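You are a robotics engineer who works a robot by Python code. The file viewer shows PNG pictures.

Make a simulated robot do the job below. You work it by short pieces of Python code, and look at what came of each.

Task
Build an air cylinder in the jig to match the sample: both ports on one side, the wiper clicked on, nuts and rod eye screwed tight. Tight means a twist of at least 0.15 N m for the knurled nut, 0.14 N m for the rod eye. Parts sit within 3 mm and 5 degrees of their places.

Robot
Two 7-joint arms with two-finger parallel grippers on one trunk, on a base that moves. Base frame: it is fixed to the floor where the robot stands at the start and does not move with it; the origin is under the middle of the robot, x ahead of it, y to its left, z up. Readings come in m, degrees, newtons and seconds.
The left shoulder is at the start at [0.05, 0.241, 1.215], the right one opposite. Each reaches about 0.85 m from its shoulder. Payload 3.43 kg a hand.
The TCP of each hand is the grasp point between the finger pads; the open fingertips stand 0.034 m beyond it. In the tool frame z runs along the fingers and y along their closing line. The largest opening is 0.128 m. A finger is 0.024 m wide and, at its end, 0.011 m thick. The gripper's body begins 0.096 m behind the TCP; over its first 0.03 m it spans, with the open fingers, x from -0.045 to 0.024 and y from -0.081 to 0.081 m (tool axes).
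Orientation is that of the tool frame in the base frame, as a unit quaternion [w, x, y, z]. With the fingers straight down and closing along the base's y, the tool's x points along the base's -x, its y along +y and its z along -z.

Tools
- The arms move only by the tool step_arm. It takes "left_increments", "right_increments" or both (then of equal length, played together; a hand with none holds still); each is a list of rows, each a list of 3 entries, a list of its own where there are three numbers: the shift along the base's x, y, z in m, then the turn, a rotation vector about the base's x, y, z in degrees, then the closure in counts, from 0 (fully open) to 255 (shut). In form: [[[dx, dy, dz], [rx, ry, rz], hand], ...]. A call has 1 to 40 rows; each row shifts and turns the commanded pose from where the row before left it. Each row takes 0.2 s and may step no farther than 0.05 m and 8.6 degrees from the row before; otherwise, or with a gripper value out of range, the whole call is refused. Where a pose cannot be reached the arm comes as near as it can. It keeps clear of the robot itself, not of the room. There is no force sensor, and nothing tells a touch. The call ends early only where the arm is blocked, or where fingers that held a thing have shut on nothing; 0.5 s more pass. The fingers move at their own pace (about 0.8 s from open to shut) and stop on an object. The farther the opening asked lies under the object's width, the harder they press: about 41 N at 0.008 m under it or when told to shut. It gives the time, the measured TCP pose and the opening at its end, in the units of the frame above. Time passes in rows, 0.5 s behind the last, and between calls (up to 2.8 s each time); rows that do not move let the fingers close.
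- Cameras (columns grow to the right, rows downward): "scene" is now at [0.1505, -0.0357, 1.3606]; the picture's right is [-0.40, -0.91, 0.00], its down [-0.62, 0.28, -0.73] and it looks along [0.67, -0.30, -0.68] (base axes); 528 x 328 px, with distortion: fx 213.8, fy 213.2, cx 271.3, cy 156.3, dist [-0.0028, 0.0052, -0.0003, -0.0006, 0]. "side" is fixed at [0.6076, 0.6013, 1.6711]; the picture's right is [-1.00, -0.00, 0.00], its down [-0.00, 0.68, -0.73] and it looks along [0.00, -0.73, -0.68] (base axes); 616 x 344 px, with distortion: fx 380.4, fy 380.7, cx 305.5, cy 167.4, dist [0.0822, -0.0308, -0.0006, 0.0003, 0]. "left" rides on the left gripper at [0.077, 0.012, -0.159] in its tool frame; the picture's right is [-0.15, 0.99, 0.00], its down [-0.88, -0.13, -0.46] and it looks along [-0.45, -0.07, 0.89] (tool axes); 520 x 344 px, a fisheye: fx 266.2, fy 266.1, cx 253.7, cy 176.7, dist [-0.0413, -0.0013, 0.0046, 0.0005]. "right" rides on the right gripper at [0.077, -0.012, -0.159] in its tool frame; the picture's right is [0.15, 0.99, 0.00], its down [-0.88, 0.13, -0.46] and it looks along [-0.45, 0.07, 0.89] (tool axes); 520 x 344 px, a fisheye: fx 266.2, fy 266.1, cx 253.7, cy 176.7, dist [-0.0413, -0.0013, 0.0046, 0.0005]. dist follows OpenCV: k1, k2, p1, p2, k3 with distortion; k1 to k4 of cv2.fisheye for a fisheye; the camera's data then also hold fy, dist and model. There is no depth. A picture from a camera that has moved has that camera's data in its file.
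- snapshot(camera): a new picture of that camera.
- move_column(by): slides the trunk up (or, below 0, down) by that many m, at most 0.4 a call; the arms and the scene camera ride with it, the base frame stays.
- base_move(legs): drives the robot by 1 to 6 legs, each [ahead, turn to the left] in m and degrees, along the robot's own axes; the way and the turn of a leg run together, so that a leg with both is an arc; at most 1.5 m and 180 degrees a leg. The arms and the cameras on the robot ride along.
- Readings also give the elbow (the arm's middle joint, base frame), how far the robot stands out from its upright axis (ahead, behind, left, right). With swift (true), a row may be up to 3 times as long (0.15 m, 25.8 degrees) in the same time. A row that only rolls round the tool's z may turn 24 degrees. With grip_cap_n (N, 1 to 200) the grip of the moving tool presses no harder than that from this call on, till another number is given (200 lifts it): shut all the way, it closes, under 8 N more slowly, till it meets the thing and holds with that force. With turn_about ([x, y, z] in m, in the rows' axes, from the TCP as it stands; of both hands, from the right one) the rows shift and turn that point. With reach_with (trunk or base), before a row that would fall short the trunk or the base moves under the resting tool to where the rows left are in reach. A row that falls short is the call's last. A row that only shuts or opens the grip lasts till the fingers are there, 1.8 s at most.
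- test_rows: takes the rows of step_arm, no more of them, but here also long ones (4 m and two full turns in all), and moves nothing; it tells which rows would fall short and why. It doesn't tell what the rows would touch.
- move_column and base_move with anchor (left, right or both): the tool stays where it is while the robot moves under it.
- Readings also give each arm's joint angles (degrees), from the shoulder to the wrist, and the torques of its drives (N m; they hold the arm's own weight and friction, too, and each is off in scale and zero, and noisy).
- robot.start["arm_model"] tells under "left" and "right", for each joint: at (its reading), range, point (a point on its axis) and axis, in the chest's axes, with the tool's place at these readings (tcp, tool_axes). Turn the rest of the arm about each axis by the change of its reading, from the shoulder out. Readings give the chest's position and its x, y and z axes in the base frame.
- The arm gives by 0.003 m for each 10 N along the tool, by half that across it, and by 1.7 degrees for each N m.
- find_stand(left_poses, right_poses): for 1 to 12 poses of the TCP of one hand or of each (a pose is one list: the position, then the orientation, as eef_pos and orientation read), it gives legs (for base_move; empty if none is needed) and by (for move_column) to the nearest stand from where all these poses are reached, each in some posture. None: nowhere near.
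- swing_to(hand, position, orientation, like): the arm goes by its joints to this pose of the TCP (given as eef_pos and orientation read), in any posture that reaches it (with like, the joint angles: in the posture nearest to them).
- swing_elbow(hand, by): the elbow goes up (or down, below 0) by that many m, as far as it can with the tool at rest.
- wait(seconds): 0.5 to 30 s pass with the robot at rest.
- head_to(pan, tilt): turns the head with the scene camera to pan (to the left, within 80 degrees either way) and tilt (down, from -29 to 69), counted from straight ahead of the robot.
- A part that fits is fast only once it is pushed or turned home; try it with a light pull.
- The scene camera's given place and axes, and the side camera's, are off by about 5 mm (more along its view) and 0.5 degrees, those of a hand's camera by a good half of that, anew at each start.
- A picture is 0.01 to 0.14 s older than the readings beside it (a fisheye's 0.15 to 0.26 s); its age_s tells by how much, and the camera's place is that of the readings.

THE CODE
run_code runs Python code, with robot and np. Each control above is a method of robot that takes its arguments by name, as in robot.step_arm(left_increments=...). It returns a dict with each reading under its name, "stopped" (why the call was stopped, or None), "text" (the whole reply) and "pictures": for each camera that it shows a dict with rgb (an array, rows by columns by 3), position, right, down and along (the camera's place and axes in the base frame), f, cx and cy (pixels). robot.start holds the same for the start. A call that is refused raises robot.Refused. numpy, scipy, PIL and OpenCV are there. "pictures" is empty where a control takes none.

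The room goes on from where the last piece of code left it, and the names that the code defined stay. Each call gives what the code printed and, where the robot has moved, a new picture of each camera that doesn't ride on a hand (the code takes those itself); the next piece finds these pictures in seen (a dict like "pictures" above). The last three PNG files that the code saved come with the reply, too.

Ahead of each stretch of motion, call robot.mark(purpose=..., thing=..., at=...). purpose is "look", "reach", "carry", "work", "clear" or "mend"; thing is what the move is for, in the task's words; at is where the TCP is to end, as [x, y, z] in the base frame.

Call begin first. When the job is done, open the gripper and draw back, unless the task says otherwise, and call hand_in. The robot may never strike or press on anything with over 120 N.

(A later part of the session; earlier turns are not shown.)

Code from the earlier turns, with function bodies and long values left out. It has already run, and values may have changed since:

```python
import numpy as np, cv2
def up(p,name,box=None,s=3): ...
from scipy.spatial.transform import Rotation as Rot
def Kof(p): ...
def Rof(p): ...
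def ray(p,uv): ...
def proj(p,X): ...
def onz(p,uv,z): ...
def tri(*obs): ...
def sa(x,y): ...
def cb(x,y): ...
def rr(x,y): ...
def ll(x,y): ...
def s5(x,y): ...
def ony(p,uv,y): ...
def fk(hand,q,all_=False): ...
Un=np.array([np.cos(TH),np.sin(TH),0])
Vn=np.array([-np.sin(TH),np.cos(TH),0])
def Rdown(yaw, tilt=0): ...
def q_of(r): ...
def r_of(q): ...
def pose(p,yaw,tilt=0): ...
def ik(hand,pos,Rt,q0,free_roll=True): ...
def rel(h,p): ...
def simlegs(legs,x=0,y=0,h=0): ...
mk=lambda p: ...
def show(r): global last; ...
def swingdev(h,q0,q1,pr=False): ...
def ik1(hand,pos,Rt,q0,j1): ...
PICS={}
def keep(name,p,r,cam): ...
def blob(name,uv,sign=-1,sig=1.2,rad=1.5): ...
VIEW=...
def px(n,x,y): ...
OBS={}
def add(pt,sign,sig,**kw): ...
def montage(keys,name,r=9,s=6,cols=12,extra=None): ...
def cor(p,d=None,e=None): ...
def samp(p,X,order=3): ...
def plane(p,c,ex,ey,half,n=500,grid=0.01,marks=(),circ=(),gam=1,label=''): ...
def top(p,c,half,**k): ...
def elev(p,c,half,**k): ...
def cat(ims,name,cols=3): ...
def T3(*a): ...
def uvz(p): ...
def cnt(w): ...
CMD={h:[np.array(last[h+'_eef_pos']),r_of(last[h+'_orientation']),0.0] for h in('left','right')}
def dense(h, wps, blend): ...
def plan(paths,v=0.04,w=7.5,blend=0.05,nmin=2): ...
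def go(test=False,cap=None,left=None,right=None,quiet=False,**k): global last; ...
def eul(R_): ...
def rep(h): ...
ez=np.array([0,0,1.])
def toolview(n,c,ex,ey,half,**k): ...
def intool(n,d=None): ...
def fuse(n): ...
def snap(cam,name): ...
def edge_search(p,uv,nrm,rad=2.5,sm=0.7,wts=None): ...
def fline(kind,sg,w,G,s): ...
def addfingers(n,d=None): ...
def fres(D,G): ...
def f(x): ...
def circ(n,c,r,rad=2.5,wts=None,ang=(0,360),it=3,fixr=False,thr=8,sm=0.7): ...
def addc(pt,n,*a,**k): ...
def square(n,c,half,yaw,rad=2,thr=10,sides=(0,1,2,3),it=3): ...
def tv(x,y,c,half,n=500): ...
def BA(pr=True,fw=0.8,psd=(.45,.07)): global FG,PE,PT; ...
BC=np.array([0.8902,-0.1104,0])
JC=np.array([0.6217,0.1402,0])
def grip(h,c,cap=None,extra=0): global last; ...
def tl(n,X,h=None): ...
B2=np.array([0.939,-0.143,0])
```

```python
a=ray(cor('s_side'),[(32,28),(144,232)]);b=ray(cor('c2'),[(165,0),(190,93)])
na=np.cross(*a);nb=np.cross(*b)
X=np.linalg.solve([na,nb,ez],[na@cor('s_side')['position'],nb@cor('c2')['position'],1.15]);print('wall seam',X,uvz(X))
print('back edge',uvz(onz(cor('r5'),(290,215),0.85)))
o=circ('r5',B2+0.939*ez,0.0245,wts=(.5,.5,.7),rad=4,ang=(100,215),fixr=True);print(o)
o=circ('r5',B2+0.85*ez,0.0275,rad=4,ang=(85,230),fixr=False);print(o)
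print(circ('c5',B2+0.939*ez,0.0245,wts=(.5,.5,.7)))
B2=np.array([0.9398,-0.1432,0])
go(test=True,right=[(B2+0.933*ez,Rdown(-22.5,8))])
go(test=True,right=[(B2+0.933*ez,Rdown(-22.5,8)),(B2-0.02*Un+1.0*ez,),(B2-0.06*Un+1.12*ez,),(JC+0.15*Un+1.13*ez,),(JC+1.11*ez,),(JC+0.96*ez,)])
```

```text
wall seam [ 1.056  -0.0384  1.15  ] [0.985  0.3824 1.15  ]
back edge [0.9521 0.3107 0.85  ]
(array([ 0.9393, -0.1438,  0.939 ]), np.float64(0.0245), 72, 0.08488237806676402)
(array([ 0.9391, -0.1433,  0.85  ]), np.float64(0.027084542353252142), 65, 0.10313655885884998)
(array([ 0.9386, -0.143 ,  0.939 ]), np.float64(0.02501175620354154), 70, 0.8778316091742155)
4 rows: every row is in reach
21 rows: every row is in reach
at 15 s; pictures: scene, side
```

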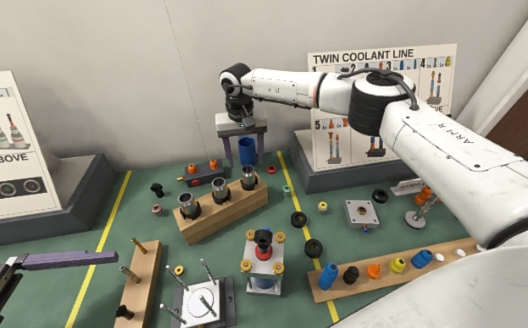

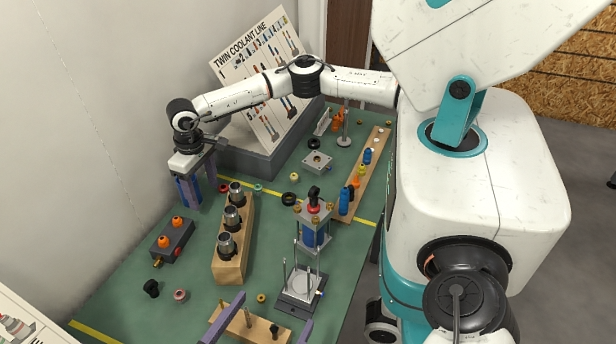

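```python
B2=np.array([0.9394,-0.1435,0]);GB=B2-0.002*Un+0.933*ez;RB=Rdown(-22.5,8)
robot.mark(purpose='reach',thing='barrel',at=GB.tolist())
go(right=[(GB-0.032*Un+0.002*Vn,Rdown(-22.5,4)),(GB,RB)],v=0.018)
```

```text
17.2 right [0.9373, -0.1423, 0.9327] [-22.65  -8.01  -0.27] err mm [-0.3  0.4 -0.3] deg [-0.25  0.09 -0.18] w 0.0791 
    q [87.7, 12.8, -97.3, 41.4, -91.2, 77.4, -138.4] tau [12.06, 0.43, 2.57, 0.18, -0.15, -0.22, 0.01]
at 17 s; pictures: scene, side
```

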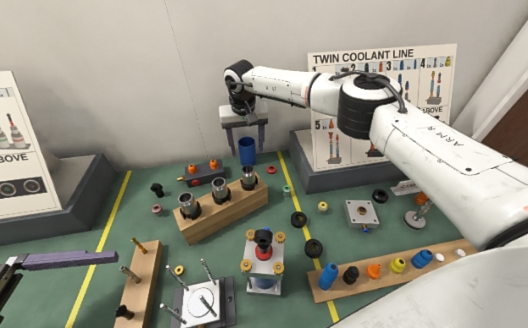

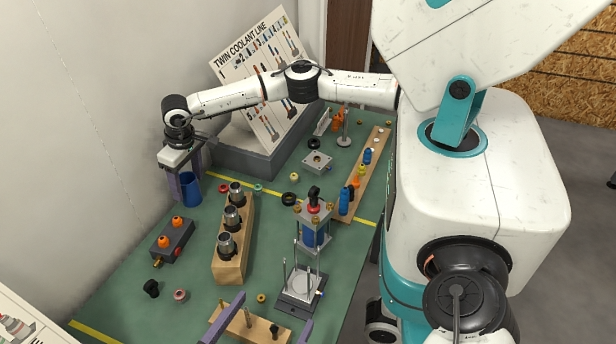

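```python
snap('right','r6')
up(PICS['r6'],'a.png',None,2)
print(PICS['r6']['right_pos'],eul(Rot.from_matrix(PICS['r6']['right_R'])))
for z in(0.937,0.939,0.941):
    o=circ('r6',B2+z*ez,0.0245,wts=(.5,.5,.7),rad=4);print(o,tl('r6',o[0]))
o=circ('r6',B2+0.85*ez,0.027,rad=4,ang=(85,230));print(o)
```

```text
[ 0.9377 -0.1428  0.9321] [-22.6506  -7.9703  -0.31  ]
(array([ 0.9408, -0.1427,  0.937 ]), np.float64(0.02492042057016494), 70, 0.1362710109492209) [-3.4189  1.2363 -4.4429]
(array([ 0.9395, -0.1424,  0.939 ]), np.float64(0.02458058019129576), 71, 0.14118761623274523) [-2.3329  1.0771 -6.6137]
(array([ 0.9381, -0.142 ,  0.941 ]), np.float64(0.02423503081387178), 71, 0.1378091092974465) [-1.2493  0.9294 -8.7841]
(array([ 0.9403, -0.1429,  0.85  ]), np.float64(0.02754503279240395), 63, 0.08641730655353541)
at 17 s; pictures: a.png
```

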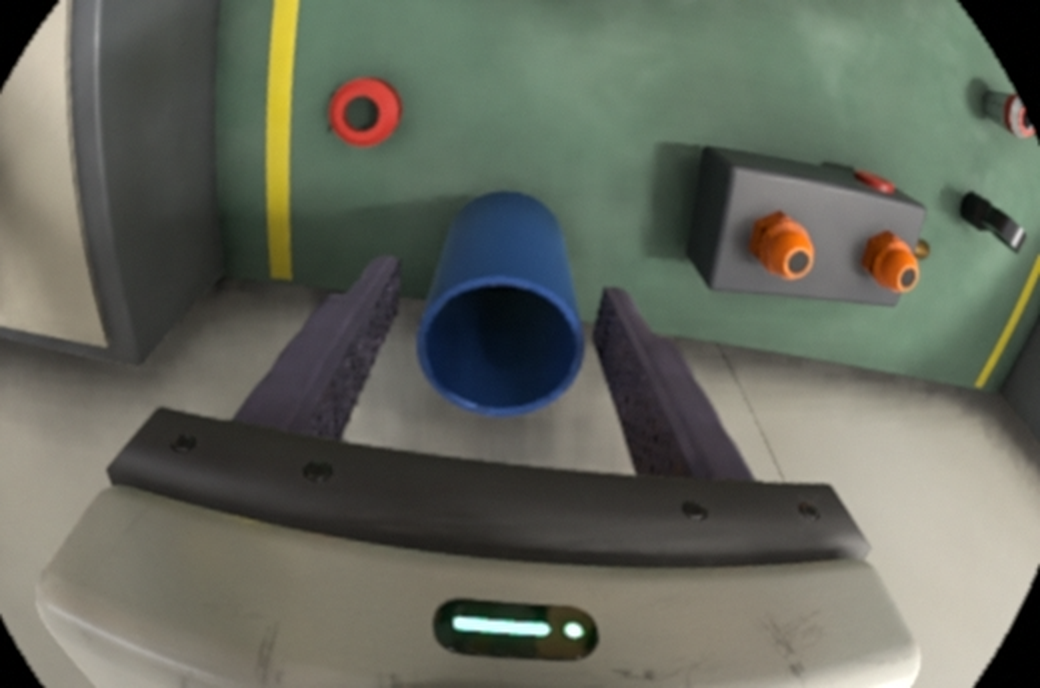

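```python
grip('right',255)
snap('right','r7');print(PICS['r7']['right_pos'],eul(Rot.from_matrix(PICS['r7']['right_R'])))
for z in(0.937,0.939):
    o=circ('r7',B2+z*ez,0.0245,wts=(.5,.5,.7),rad=4);print(o,tl('r7',o[0]))
o=circ('r7',B2+0.85*ez,0.027,rad=4,ang=(85,230));print(o,tl('r7',o[0]))
up(PICS['r7'],'a.png',None,2)
```

```text
18.8 right [0.9374, -0.1424, 0.933] [-22.65  -8.12  -0.25] err mm [-0.2  0.3  0. ] deg [-0.27 -0.02 -0.18] w 0.0556 
    q [87.7, 12.9, -97.3, 41.5, -91.2, 77.3, -138.3] tau [11.91, 0.01, 2.68, -0.17, -0.09, -0.13, -0.04]
[ 0.9379 -0.1431  0.9324] [-22.6689  -8.0453  -0.2364]
(array([ 0.9402, -0.144 ,  0.937 ]), np.float64(0.024825899626722867), 60, 0.1390619751804394) [-3.1107  0.0448 -4.2021]
(array([ 0.9389, -0.1435,  0.939 ]), np.float64(0.02448545384256547), 60, 0.13616254498633396) [-2.031  -0.0867 -6.3741]
(array([ 0.9388, -0.1437,  0.85  ]), np.float64(0.027210975903688282), 59, 0.09615574583955677) [10.3792  0.0726 81.7565]
at 19 s; pictures: scene, side, a.png
```

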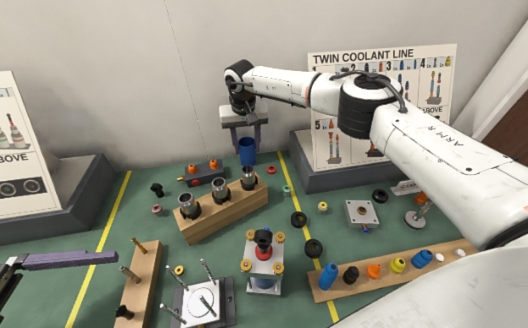

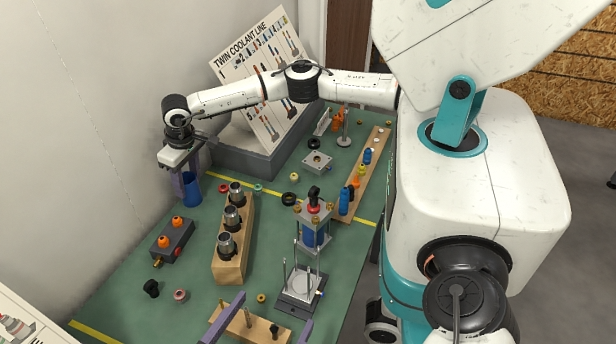

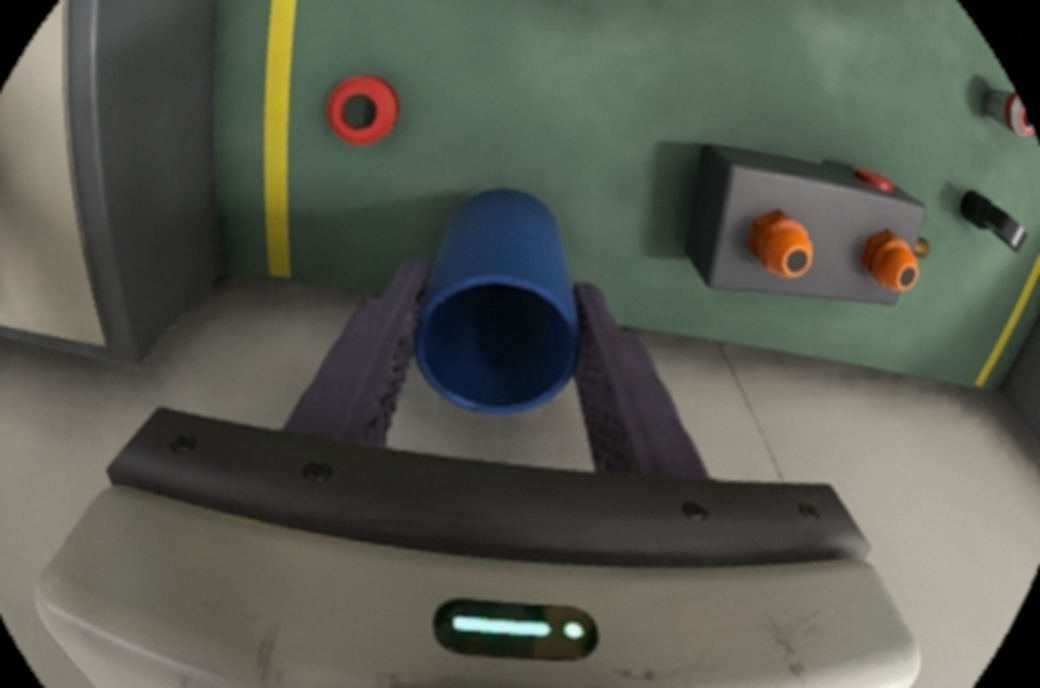

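```python
offB=np.array([0.9389,-0.1437,0.85])-np.array([0.9377,-0.1428,0.9327])
RB=Rot.from_rotvec(np.radians(0.15)*Un)*Rdown(-22.3,8)
tg=JC+1.02*ez-offB
robot.mark(purpose='carry',thing='barrel',at=(JC+0.879*ez-offB).tolist())
go(right=[(GB-0.02*Un+0.17*ez,),(tg+0.04*(Un-Vn*.3)+0.012*ez,RB),(tg,)],blend=0.07)
```

```text
22.6 right [0.6203, 0.1427, 1.1018] [-22.21  -8.12   0.31] err mm [-0.2  1.6 -0.9] deg [ 0.1  -0.17  0.13] w 0.0556 
    q [114.6, 3.3, -85.9, 109.8, -72.2, 90.3, -61.3] tau [6.58, 2.5, 3.94, -1.89, -0.15, 0.07, -0.06]
at 23 s; pictures: scene, side
```

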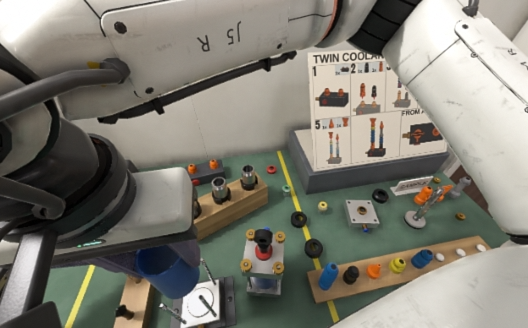

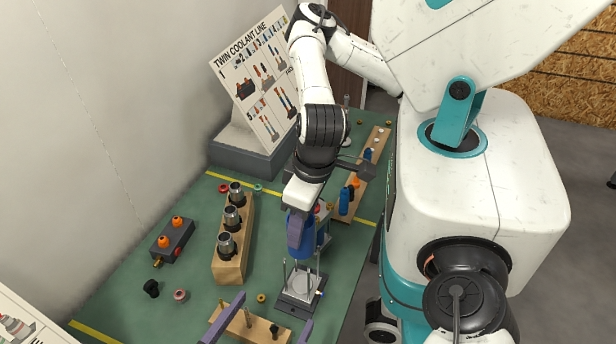

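```python
snap('right','r8');snap('left','l8')
print(PICS['r8']['right_pos'],eul(Rot.from_matrix(PICS['r8']['right_R'])),PICS['l8']['left_pos'],PICS['l3']['left_pos'])
up(PICS['r8'],'a.png',None,3);up(PICS['l8'],'b.png',(130,0,390,230),4)
TIPS=lambda:[PT[k] for k in('tA','tB','tC','tD')]
cat([top('r8',JC+1.0037*ez,0.06,marks=TIPS()),top('r8',JC+0.879*ez,0.06,circ=[(JC+0.879*ez,0.0245)]),top('r8',JC+1.02*ez,0.06,circ=[(JC+1.02*ez,0.0275)])],'c.png')
```

```text
[0.6208 0.1417 1.1026] [-22.2783  -8.0589   0.2782] [0.6808 0.2843 0.9973] [0.6807 0.2845 0.9974]
at 23 s; pictures: a.png, b.png, c.png
```

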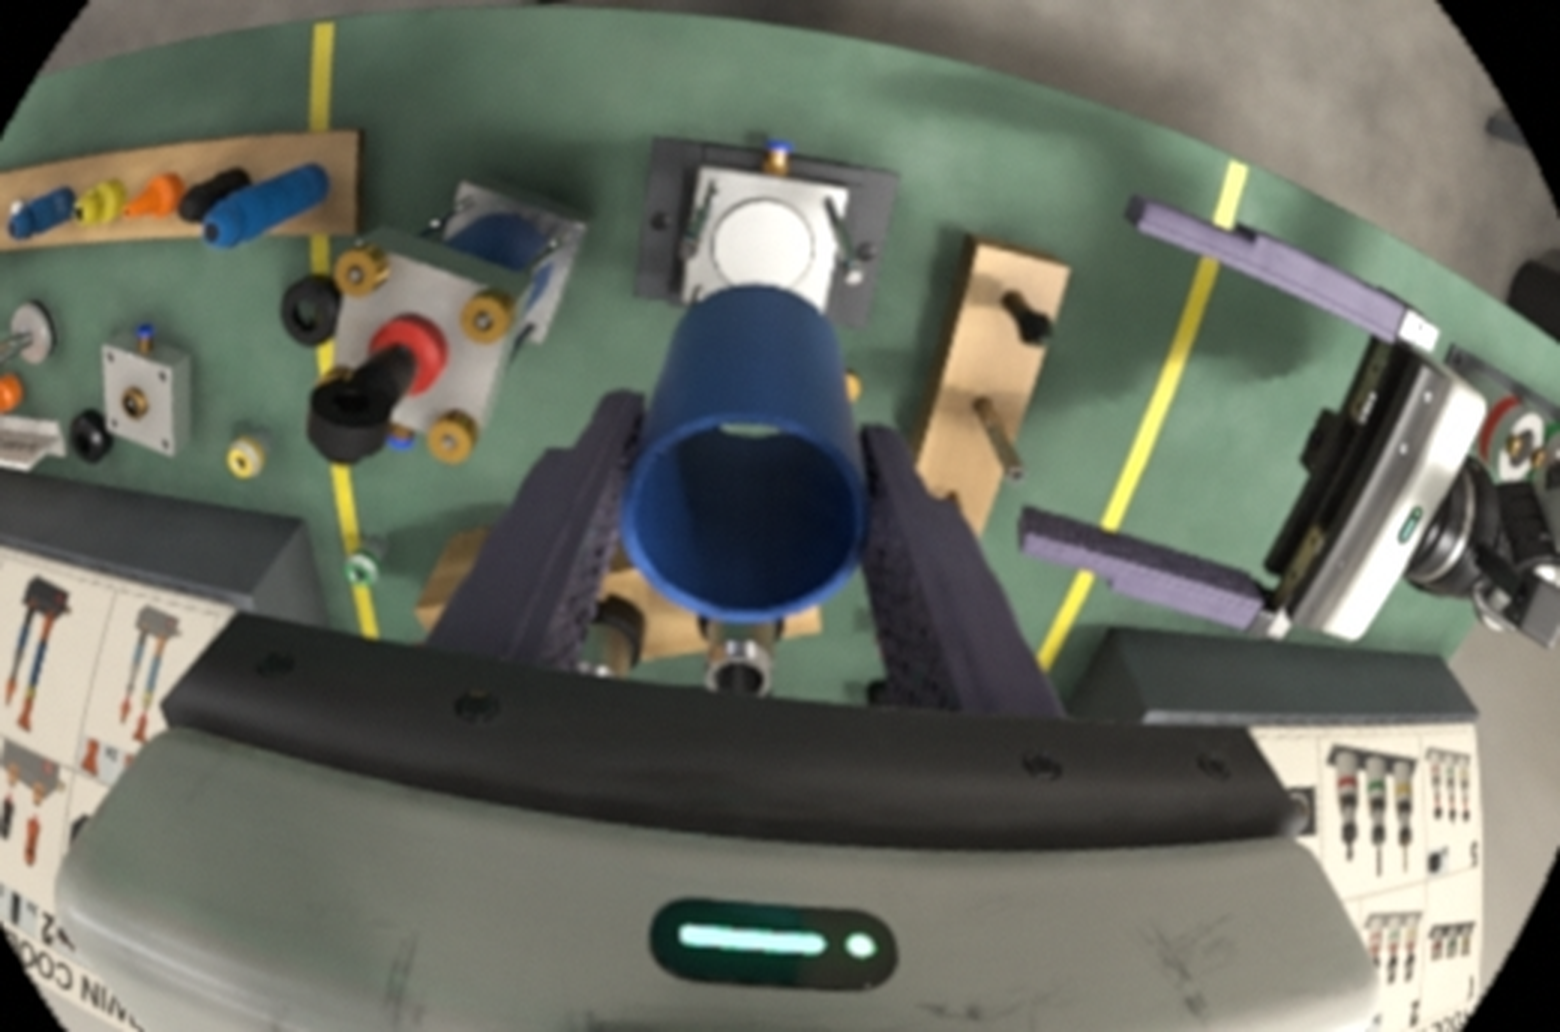

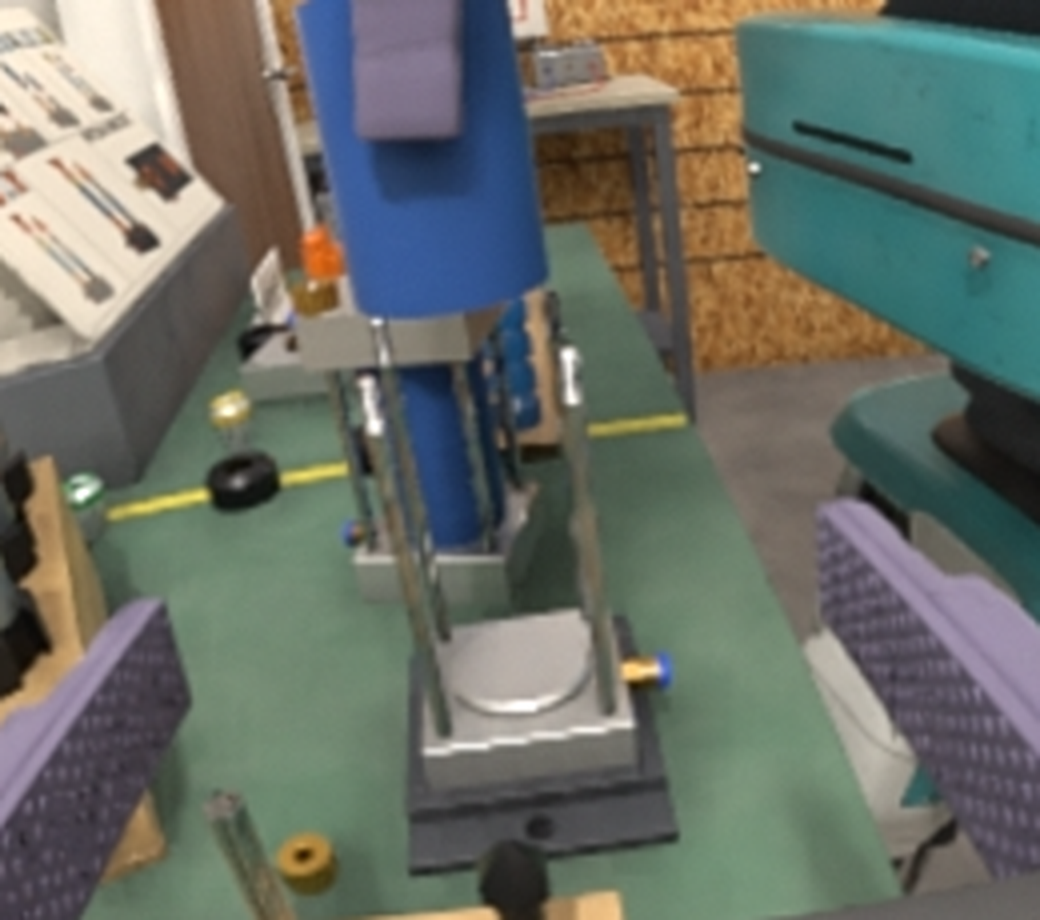

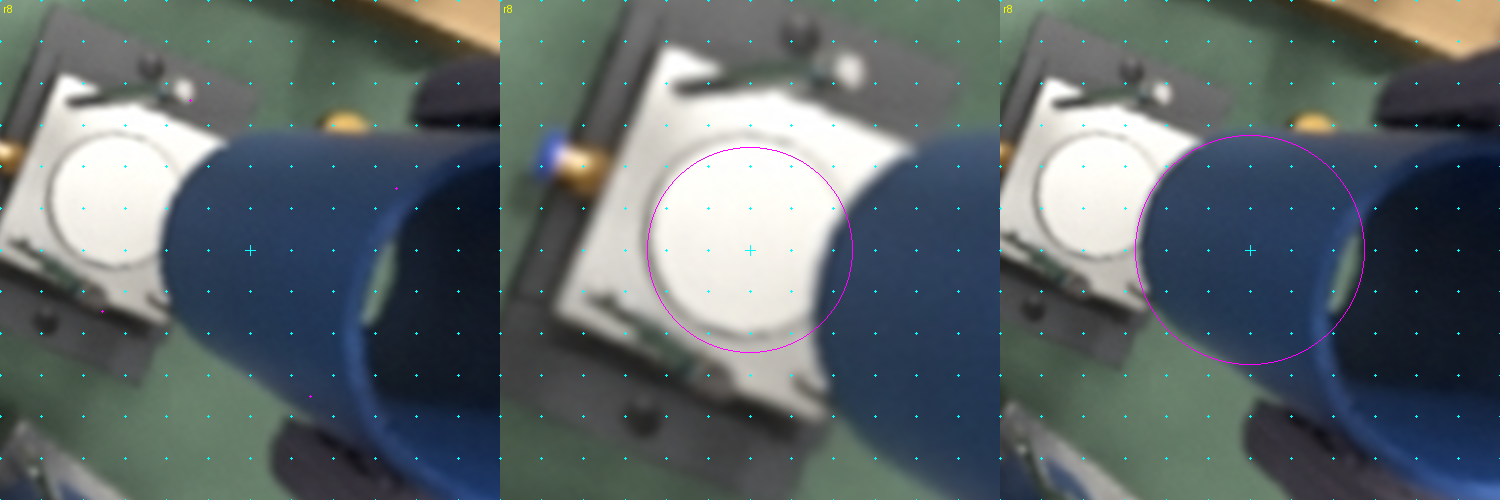

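```python
def sil(n,c,r,zs,rad=3,wts=None,pr=True):
    # sideways offset (mm, to the picture's right) and radius of an upright cylinder at heights zs
    p=cor(n) if isinstance(n,str) else n;c=np.array(c,float);d=c-p['position'];d[2]=0;D=np.linalg.norm(d);d/=D;ex=np.array([d[1],-d[0],0]);out=[]
    for sg in(-1,1):
        X=np.array([[c[0],c[1],z] for z in zs])+sg*r*ex;uv=proj(p,X);nr=proj(p,X+sg*1e-3*ex)-uv;k=np.linalg.norm(nr,axis=1);nr/=k[:,None]
        e,g=edge_search(p,uv,nr,rad,wts=wts);o=sg*(r*1000+((e-uv)*nr).sum(1)/k);o[g<6]=np.nan;out.append(o)
    m=(out[0]+out[1])/2;rr_=(out[1]-out[0])/2
    if pr: print('off',m.round(1),'r',rr_.round(1),'ex',ex.round(2))
    return m,rr_,ex
def lfix(n):
    # the left hand rests, so its camera keeps the place found in the joint fit
    q=cor('l3',None,PE['l3']);q['rgb']=PICS[n]['rgb'];return q
def shift(a,b,box):
    f=lambda n:cv2.GaussianBlur(PICS[n]['rgb'][box[1]:box[3],box[0]:box[2]].astype(np.float32).mean(2),(0,0),0.8)
    return cv2.findTransformECC(f(a),f(b),np.eye(2,3,dtype=np.float32),cv2.MOTION_TRANSLATION)[1][:,2]
print('left drift px',shift('l3','l8',(160,190,300,235)))
sil(lfix('l8'),JC,0.0278,np.arange(1.025,1.1,0.008),wts=(1,0,-1))
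print(circ(lfix('l8'),JC+1.02*ez,0.0278,ang=(0,135),fixr=True))
print('jig',square('r8',JC+0.8782*ez+[-.001,.003,0],0.0345,-22.6,sides=(1,2,3)))
for z in(1.019,1.02,1.021):
    o=circ('r8',JC+z*ez,0.027,rad=4,ang=(85,230),wts=(1,0,-1));print(o,tl('r8',o[0]))
o=circ('r8',JC+1.109*ez,0.0245,wts=(.5,.5,.7),rad=4);print(o,tl('r8',o[0]))
print(np.mean(TIPS(),0))
for k,xy in dict(h1=(109,355),h2=(163,377),h3=(167,444),h4=(112,419),yel=(241,458),sn1=(355,273),sn2=(484,320),js=(867,250)).items():
    uv=blob('r8',px('r8',*xy),1 if k[0]=='s' else -1,1.2);print(k,((onz(cor('r8'),uv,PT[k][2])-PT[k])*1000).round(1))
```

```text
left drift px [0.1929 0.032 ]
off [-1.7 -2.   nan -1.3 -1.6 -1.6 -1.8 -1.9 -1.9 -1.9] r [27.6 28.   nan 27.6 27.7 27.6 27.6 27.7 27.5 27.6] ex [-0.94  0.35  0.  ]
(array([0.6246, 0.1419, 1.02  ]), np.float64(0.0278), 68, 0.26670248304050226)
jig (array([0.6205, 0.1438, 0.8782]), np.float64(35.03715379338819), np.float64(-22.516747830852246), 65, np.float64(0.14861471188672226))
(array([0.624 , 0.1411, 1.019 ]), np.float64(0.028123022911882595), 71, 0.09709673797778962) [ 8.558   0.2342 83.1919]
(array([0.6236, 0.1412, 1.02  ]), np.float64(0.028002593693871647), 71, 0.09546338343334071) [ 8.8431  0.1984 82.1414]
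(array([0.6232, 0.1413, 1.021 ]), np.float64(0.027886976544003524), 71, 0.0991092608172579) [ 9.1309  0.1617 81.0905]
(array([0.6221, 0.1412, 1.109 ]), np.float64(0.02462308339488889), 66, 0.25987266859955227) [-2.2874  0.0558 -6.1721]
[0.6217 0.1404 1.0039]
h1 [-0.6  7.1  0. ]
h2 [-1.1  6.2  0. ]
h3 [-1.7  7.3  0. ]
h4 [-1.1  9.2  0. ]
yel [-1.9  7.9  0. ]
sn1 [-1.2  3.7  0. ]
sn2 [-1.4  3.6  0. ]
js [1.2 4.9 0. ]
at 23 s; pictures: none, as the robot has not moved
```

```python
for k,xy in dict(h1=(109,355),h2=(163,377),h3=(167,444),h4=(112,419),yel=(241,458),sn1=(355,273),sn2=(484,320)).items(): add(k,1 if k[0]=='s' else -1,1.2,r8=xy)
add('js',-1,2,r8=(867,250));add('tD',1,1.8,r8=(854,274));add('grn',-1,1.5,r8=(359,570))
OBS[('tC','r8')]=proj(cor('r8'),tv(96,300,JC+1.0037*ez,0.06))[0]
OBS[('jig','r8')]=proj(cor('r8'),(0.6205,0.1438,0.8782))[0]
VIEW['r5']=VIEW['r7']=VIEW['r6']=(0,0,2)
add('grn',-1,3,r5=(283,26));add('pnk',-1,2.5,r5=(972,202));add('on1',-1,3,r5=(724,380),r7=(796,262),r6=(798,262));add('on2',-1,2.6,r5=(839,381),r7=(908,276),r6=(909,277))
add('wh',-1,4.5,r5=(330,247),r7=(359,110),r6=(361,113))
OBS.pop(('wh','r5'))
BA(['jig','tA','tB','tC','tD','h1','n1','sn1','js'],psd=(.7,.2))
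```

```text
FG [11.7072 34.0777  0.691 ] cost 69.3948070023517
left [ 0.5   1.2   2.85 -0.1  -0.02  0.08] [0.43 0.46 0.73 0.13 0.12 0.09]
right [ 1.98  3.47 -2.45  0.09  0.51  0.1 ] [0.35 0.42 0.77 0.11 0.1  0.08]
scene [  0.28  -1.5  -13.9   -0.03   0.07  -0.39] [1.23 1.37 1.13 0.18 0.17 0.17]
side [ 1.79 -1.23  6.94 -0.11 -0.25  0.08] [2.84 3.54 1.91 0.25 0.22 0.22]
c1 [-0.09  0.04  0.22 -0.08  0.08  0.01] rms 0.22 []
c2 [ 0.04 -0.03 -0.14  0.02 -0.06  0.02] rms 0.11 []
l2 [-0.36  0.8   0.35 -0.05 -0.11  0.11] rms 0.26 [('js', array([0.6, 1.1]))]
l3 [-0.01  0.16 -0.06  0.01  0.12 -0.01] rms 0.12 []
r1 [-0.41  0.82 -0.81  0.5   0.13  0.01] rms 0.14 []
r2 [-0.33  0.37 -0.29  0.04  0.06  0.03] rms 0.13 []
r3 [ 0.66 -0.51 -0.02 -0.09 -0.1   0.02] rms 0.1 []
r5 [-0.33  0.35 -0.03  0.01  0.02  0.06] rms 0.06 []
r6 [-0.1  -0.09  0.06 -0.05 -0.02  0.  ] rms 0.09 []
r7 [0.08 0.16 0.04 0.09 0.01 0.  ] rms 0.06 []
r8 [ 0.94 -1.4   0.36 -0.31  0.04 -0.04] rms 0.16 []
s_left [ 0.   -0.17  0.16 -0.16 -0.02 -0.04] rms 0.08 []
s_right [-0.05 -0.45  0.18 -0.22 -0.04 -0.02] rms 0.1 []
s_side [-0.03 -0.05 -0.01  0.02 -0.04  0.02] rms 0.16 []
h1 [ 0.5439 -0.2941  0.8764] [0.7 0.8 1.3]
jig [0.6212 0.1408 0.8781] [0.7 0.6 1.8]
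js [0.6415 0.1878 0.8555] [0.7 0.7 1.2]
n1 [0.7143 0.1618 0.8604] [0.6 0.6 1. ]
sn1 [0.5572 0.0053 0.9979] [0.6 1.  1.9]
tA [0.6566 0.1557 1.005 ] [0.5 0.5 0.8]
tB [0.636  0.1056 1.0041] [0.5 0.5 0.9]
tC [0.5857 0.1262 1.0043] [0.5 0.5 1. ]
tD [0.6069 0.1767 1.0041] [0.5 0.5 0.8]
at 23 s; pictures: none, as the robot has not moved
```

```python
JC=np.array([0.6213,0.1410,0])
tg=CMD['right'][0]+np.array([-0.0022,0.0014,-0.130])
go(right=[(tg+0.1*ez,),(tg,)],v=0.028,blend=0.01)
```

```text
24.4 right [0.6169, 0.1434, 0.9718] [-22.31  -7.94   0.05] err mm [-1.4  0.9 -0.9] deg [-0.07  0.1  -0.  ] w 0.0556 
    q [104.1, -0.3, -101.4, 114.4, -88.3, 78.4, -54.4] tau [7.24, 1.4, 4.14, -0.38, -0.13, 0.14, 0.02]
at 24 s; pictures: scene, side
```

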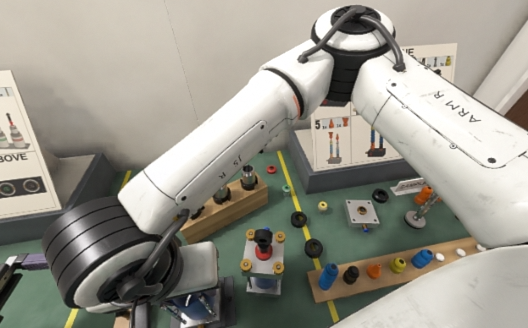

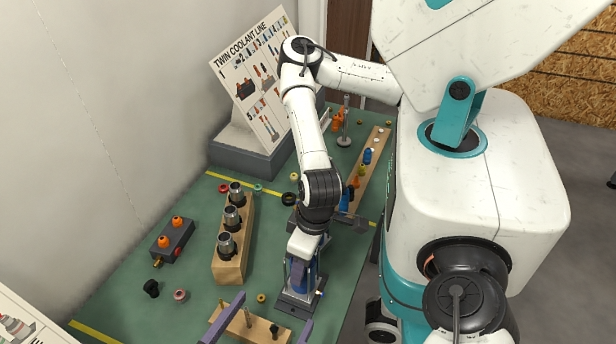

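```python
def both(i):
    snap('right','r%s'%i);snap('left','l%s'%i);p=PICS['r%s'%i]
    print('right fused',p['right_pos'],eul(Rot.from_matrix(p['right_R'])).round(2),'cmd',CMD['right'][0])
both(9)
print('left drift px',shift('l3','l9',(160,190,230,235)))
sil(lfix('l9'),JC,0.0278,np.arange(0.895,0.97,0.008),wts=(1,0,-1))
print('L bottom',circ(lfix('l9'),JC+0.89*ez,0.0278,ang=(0,135),fixr=True,wts=(1,0,-1)))
print('L top',circ(lfix('l9'),JC+0.979*ez,0.0245,wts=(.5,.5,.7)))
print('jig',square('r9',JC+0.8782*ez+[-.001,.002,0],0.0345,-22.6,sides=(1,2,3)))
o=circ('r9',JC+0.89*ez,0.0277,rad=4,ang=(85,230),wts=(1,0,-1),fixr=True);print(o,tl('r9',o[0]))
o=circ('r9',JC+0.979*ez,0.0245,wts=(.5,.5,.7),rad=4);print(o,tl('r9',o[0]))
up(PICS['r9'],'a.png',(130,50,390,250),4);up(PICS['l9'],'b.png',(130,0,390,230),4)
cat([top('r9',JC+1.0037*ez,0.06,marks=TIPS()),top('r9',JC+0.879*ez,0.06,circ=[(JC+0.879*ez,0.0245)]),top(lfix('l9'),JC+0.879*ez,0.06,circ=[(JC+0.879*ez,0.0245)])],'c.png')
```

```text
right fused [0.6171 0.1431 0.972 ] [-22.29  -7.97   0.05] cmd [0.6183 0.1425 0.9727]
left drift px [0.1947 0.0692]
off [ 0.6  0.7  0.3  0.1  0.5 -1.1 -1.6 -2.  -1.7  nan] r [25.1 25.2 25.4 25.4 25.3 27.4 27.4 26.8 27.4  nan] ex [-0.94  0.35  0.  ]
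L bottom (array([0.6194, 0.1407, 0.89  ]), np.float64(0.0278), 72, 0.19007985781866665)
L top (array([0.619 , 0.1401, 0.979 ]), np.float64(0.02428358915730443), 35, 0.3615984417848459)
jig (array([0.6202, 0.1417, 0.8782]), np.float64(34.533696840070164), np.float64(-22.574067286818153), 53, np.float64(0.17668308487253626))
(array([0.6184, 0.1421, 0.89  ]), np.float64(0.0277), 47, 0.09588704010154814) [ 9.7908 -0.4983 81.3927]
(array([0.6189, 0.1424, 0.979 ]), np.float64(0.024270609047382787), 45, 0.18584654325103145) [-2.9145  0.0297 -6.6961]
at 24 s; pictures: a.png, b.png, c.png
```

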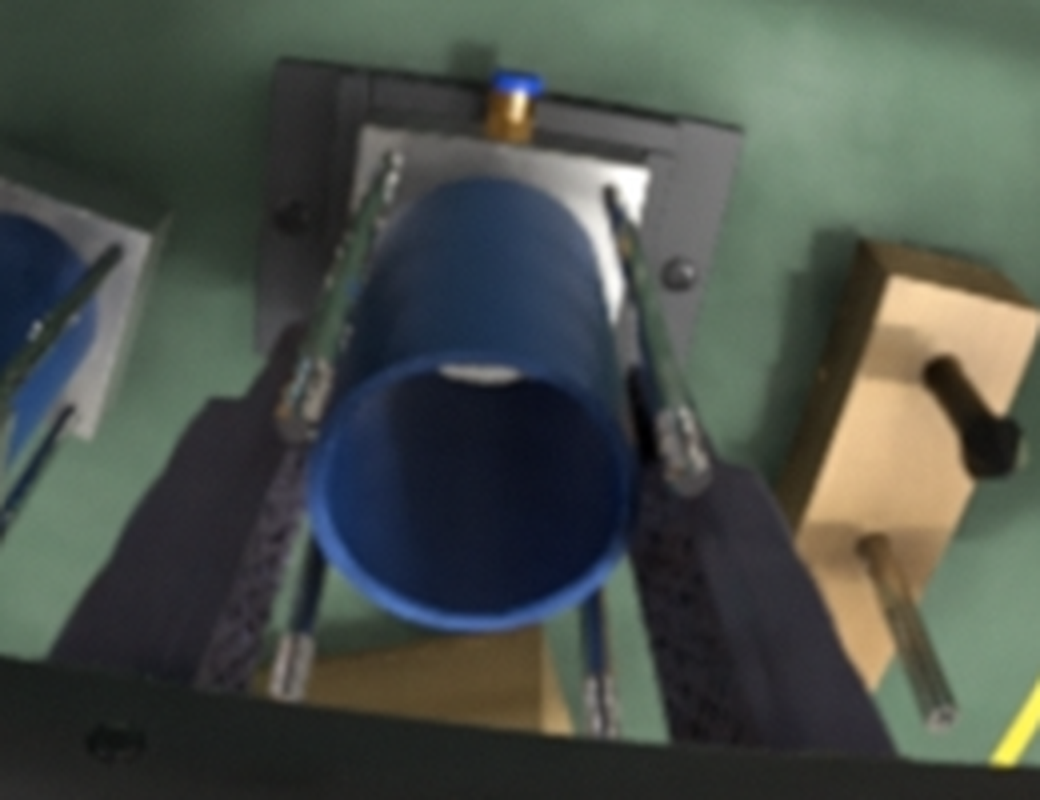

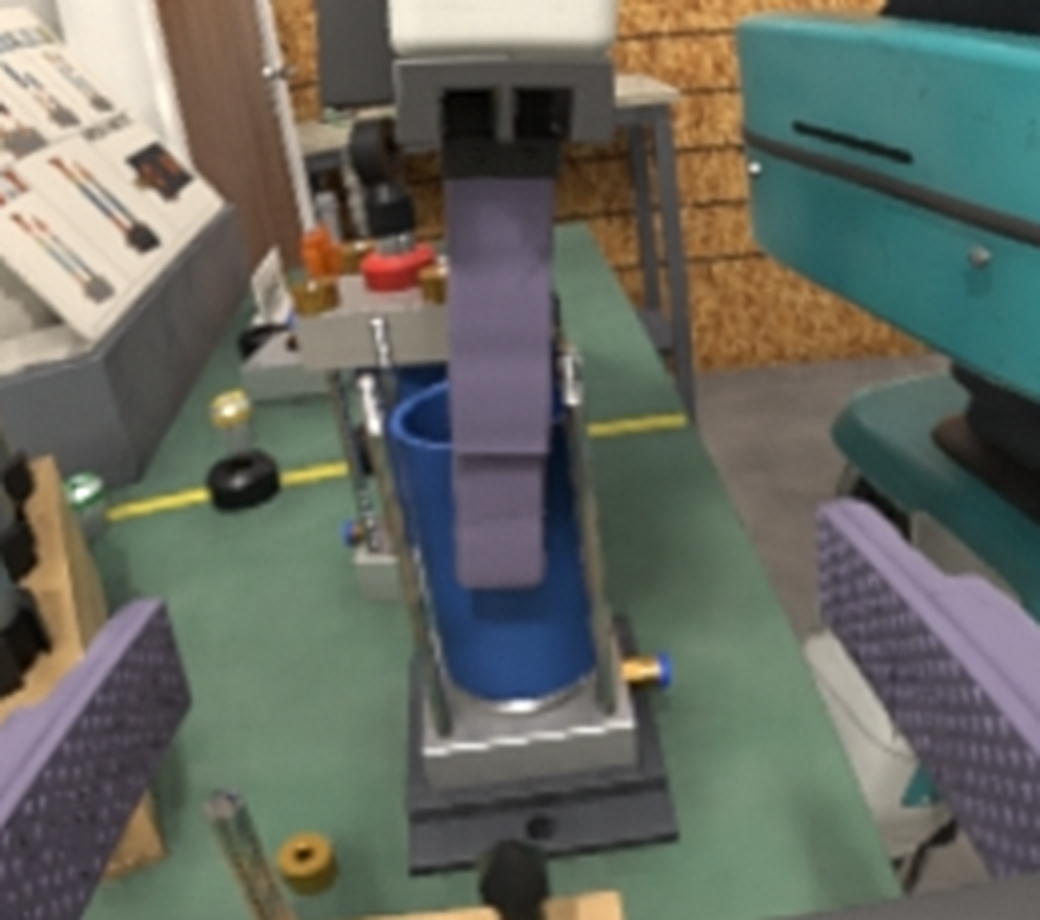

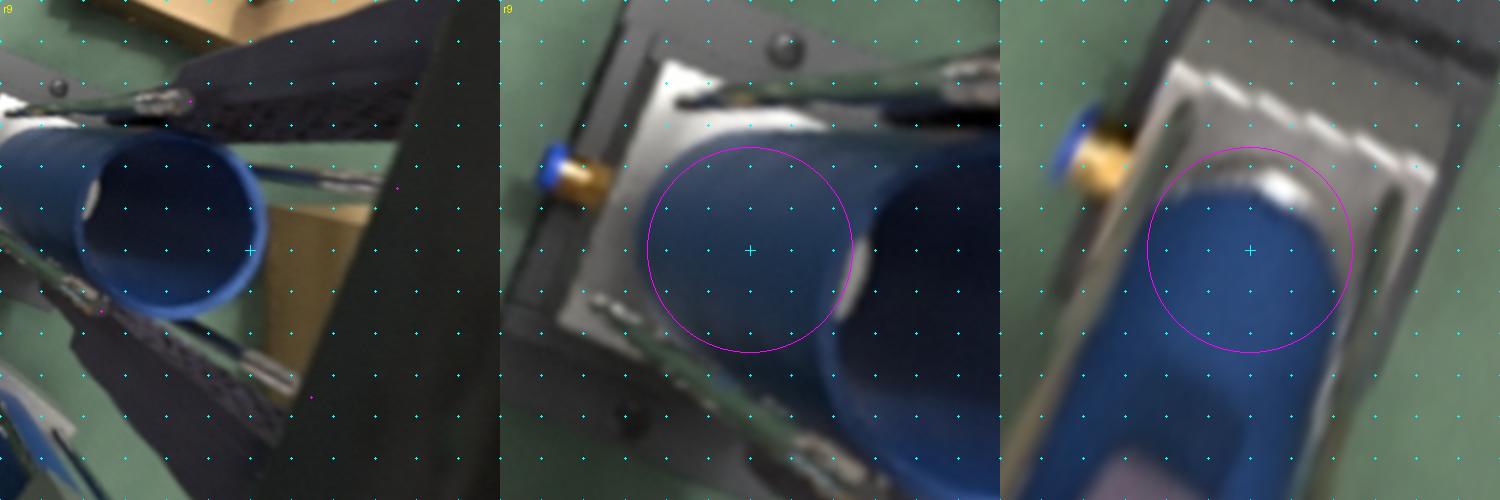

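```python
p0=CMD['right'][0].copy()
go(right=[(p0+[0.0018,-0.0002,-0.003],),(p0+[0.0018,-0.0002,-0.0135],)],v=0.004,blend=0.001)
```

```text
25.7 right [0.6184, 0.1422, 0.9631] [-22.41  -8.09  -0.15] err mm [-1.7 -0.1  3.9] deg [-0.31  0.03 -0.13] w 0.0556 
    q [103.2, -0.7, -102.6, 113.8, -89.5, 77.9, -54.4] tau [5.49, 0.77, 2.65, -0.01, -0.27, -0.61, 0.07]
at 26 s; pictures: scene, side
```

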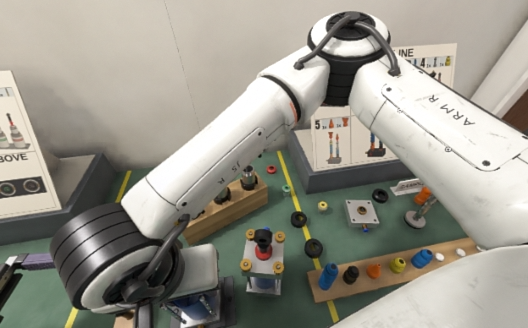

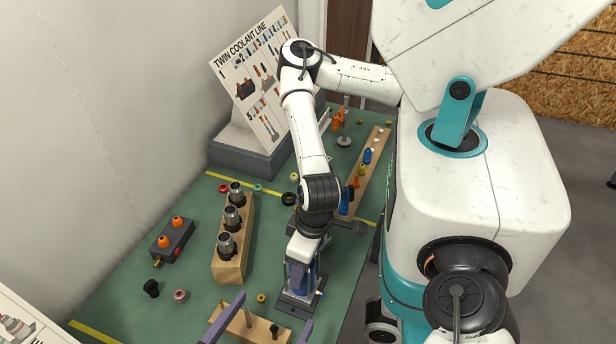

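```python
both(10)
for z in(0.878,0.88): print('L bottom',circ(lfix('l10'),JC+z*ez,0.0278,ang=(0,135),fixr=True,wts=(1,0,-1)))
print('jig',square('r10',JC+0.8782*ez+[-.001,.001,0],0.0345,-22.6,sides=(1,2,3)))
o=circ('r10',JC+0.8785*ez,0.0277,rad=4,ang=(85,230),wts=(1,0,-1),fixr=True);print(o,tl('r10',o[0]))
o=circ('r10',JC+0.9675*ez,0.0245,wts=(.5,.5,.7),rad=4);print(o,tl('r10',o[0]))
up(PICS['r10'],'a.png',(130,50,390,250),4);up(PICS['l10'],'b.png',(180,60,330,230),6)
```

```text
right fused [0.6183 0.143  0.9626] [-22.32  -8.    -0.12] cmd [0.6201 0.1423 0.9592]
L bottom (array([0.6196, 0.139 , 0.878 ]), np.float64(0.0278), 70, 0.1933277589070439)
L bottom (array([0.6204, 0.1412, 0.88  ]), np.float64(0.0278), 69, 0.25121220167344305)
jig (array([0.6207, 0.141 , 0.8782]), np.float64(35.03817311842093), np.float64(-22.949449516136703), 57, np.float64(0.19079899498128583))
(array([0.6204, 0.1418, 0.8785]), np.float64(0.0277), 36, 0.14270373849552165) [ 9.2733 -0.0885 83.6488]
(array([0.6209, 0.142 , 0.9675]), np.float64(0.024993521090946692), 57, 0.2596045156404543) [-3.5316  0.0318 -4.4267]
at 26 s; pictures: a.png, b.png
```

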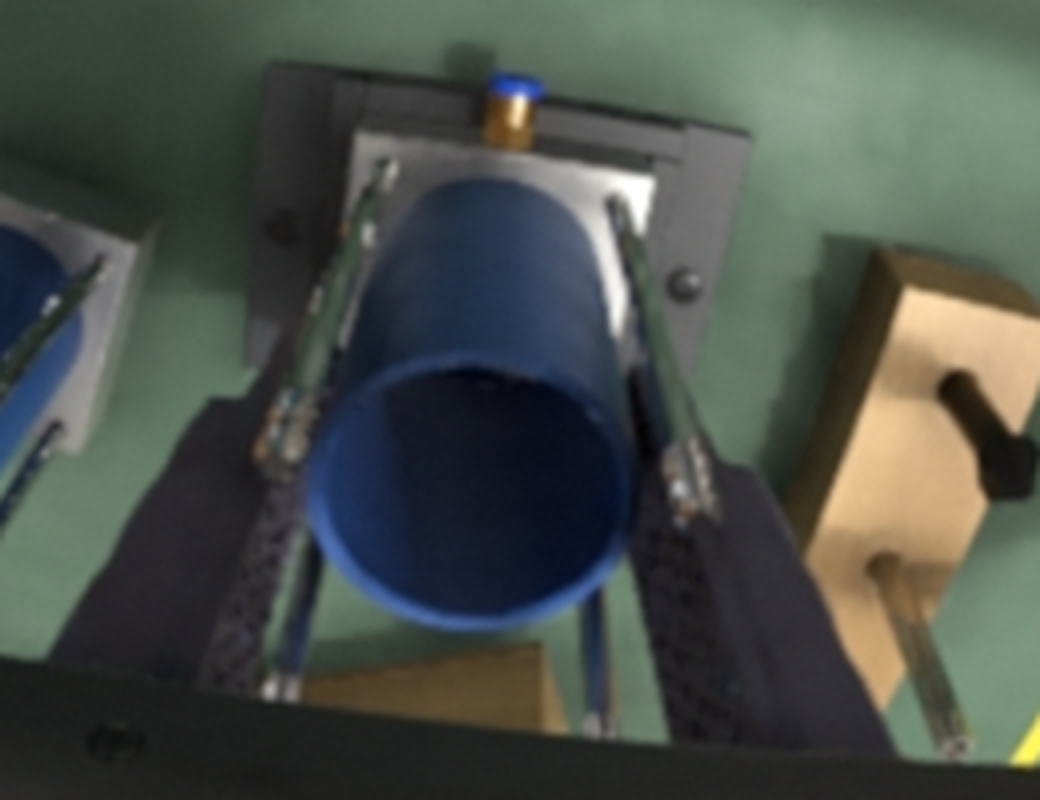

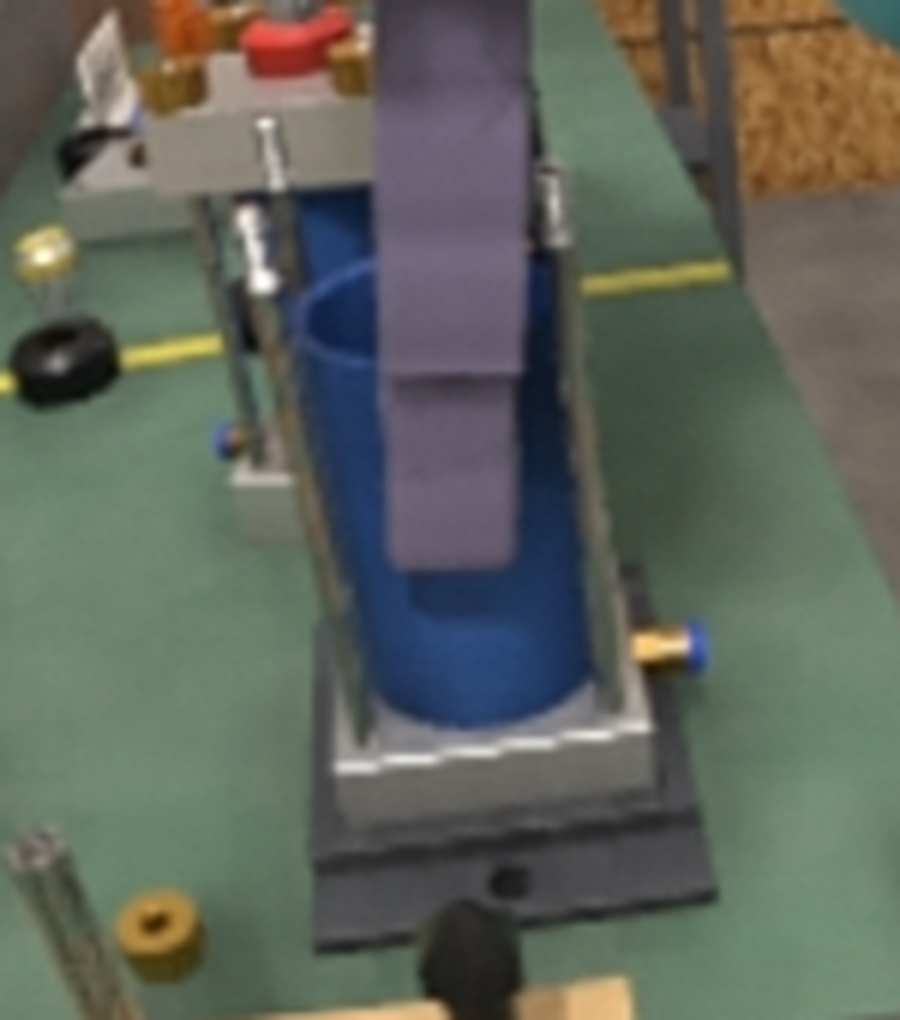

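```python
def sq(c,h,yaw=-22.7):
    a=np.radians(yaw);N=np.array([np.cos(a),np.sin(a),0]);Tn=np.array([-N[1],N[0],0]);s=np.linspace(-1,1,15)
    return [c+h*(sg*A+t*B_) for A,B_ in((N,Tn),(Tn,N)) for sg in(1,-1) for t in s]
c=JC+0.88*ez
ims=[top(lfix('l8'),c,0.05,circ=[(c,0.0245)],marks=sq(c,0.0345)),top(lfix('l10'),c,0.05,circ=[(c,0.0278)],marks=sq(c,0.0345)),top(lfix('l8'),c+0.003*ez,0.05,circ=[(c,0.0235)])]
snap('scene','c10');snap('side','s10')
PC=np.array([0.4875,-0.3875,0])
ims+=[elev(cor(n,None,PE.get(n)),PC+0.925*ez,0.09) for n in('r2','c1','s_side')]
cat(ims,'a.png')
cat([top(cor(n,None,PE.get(n)),(0.48,-0.45,0.86),0.2,n=750,grid=0.05) for n in('r1','c2')],'b.png')
```

```text
at 26 s; pictures: a.png, b.png
```

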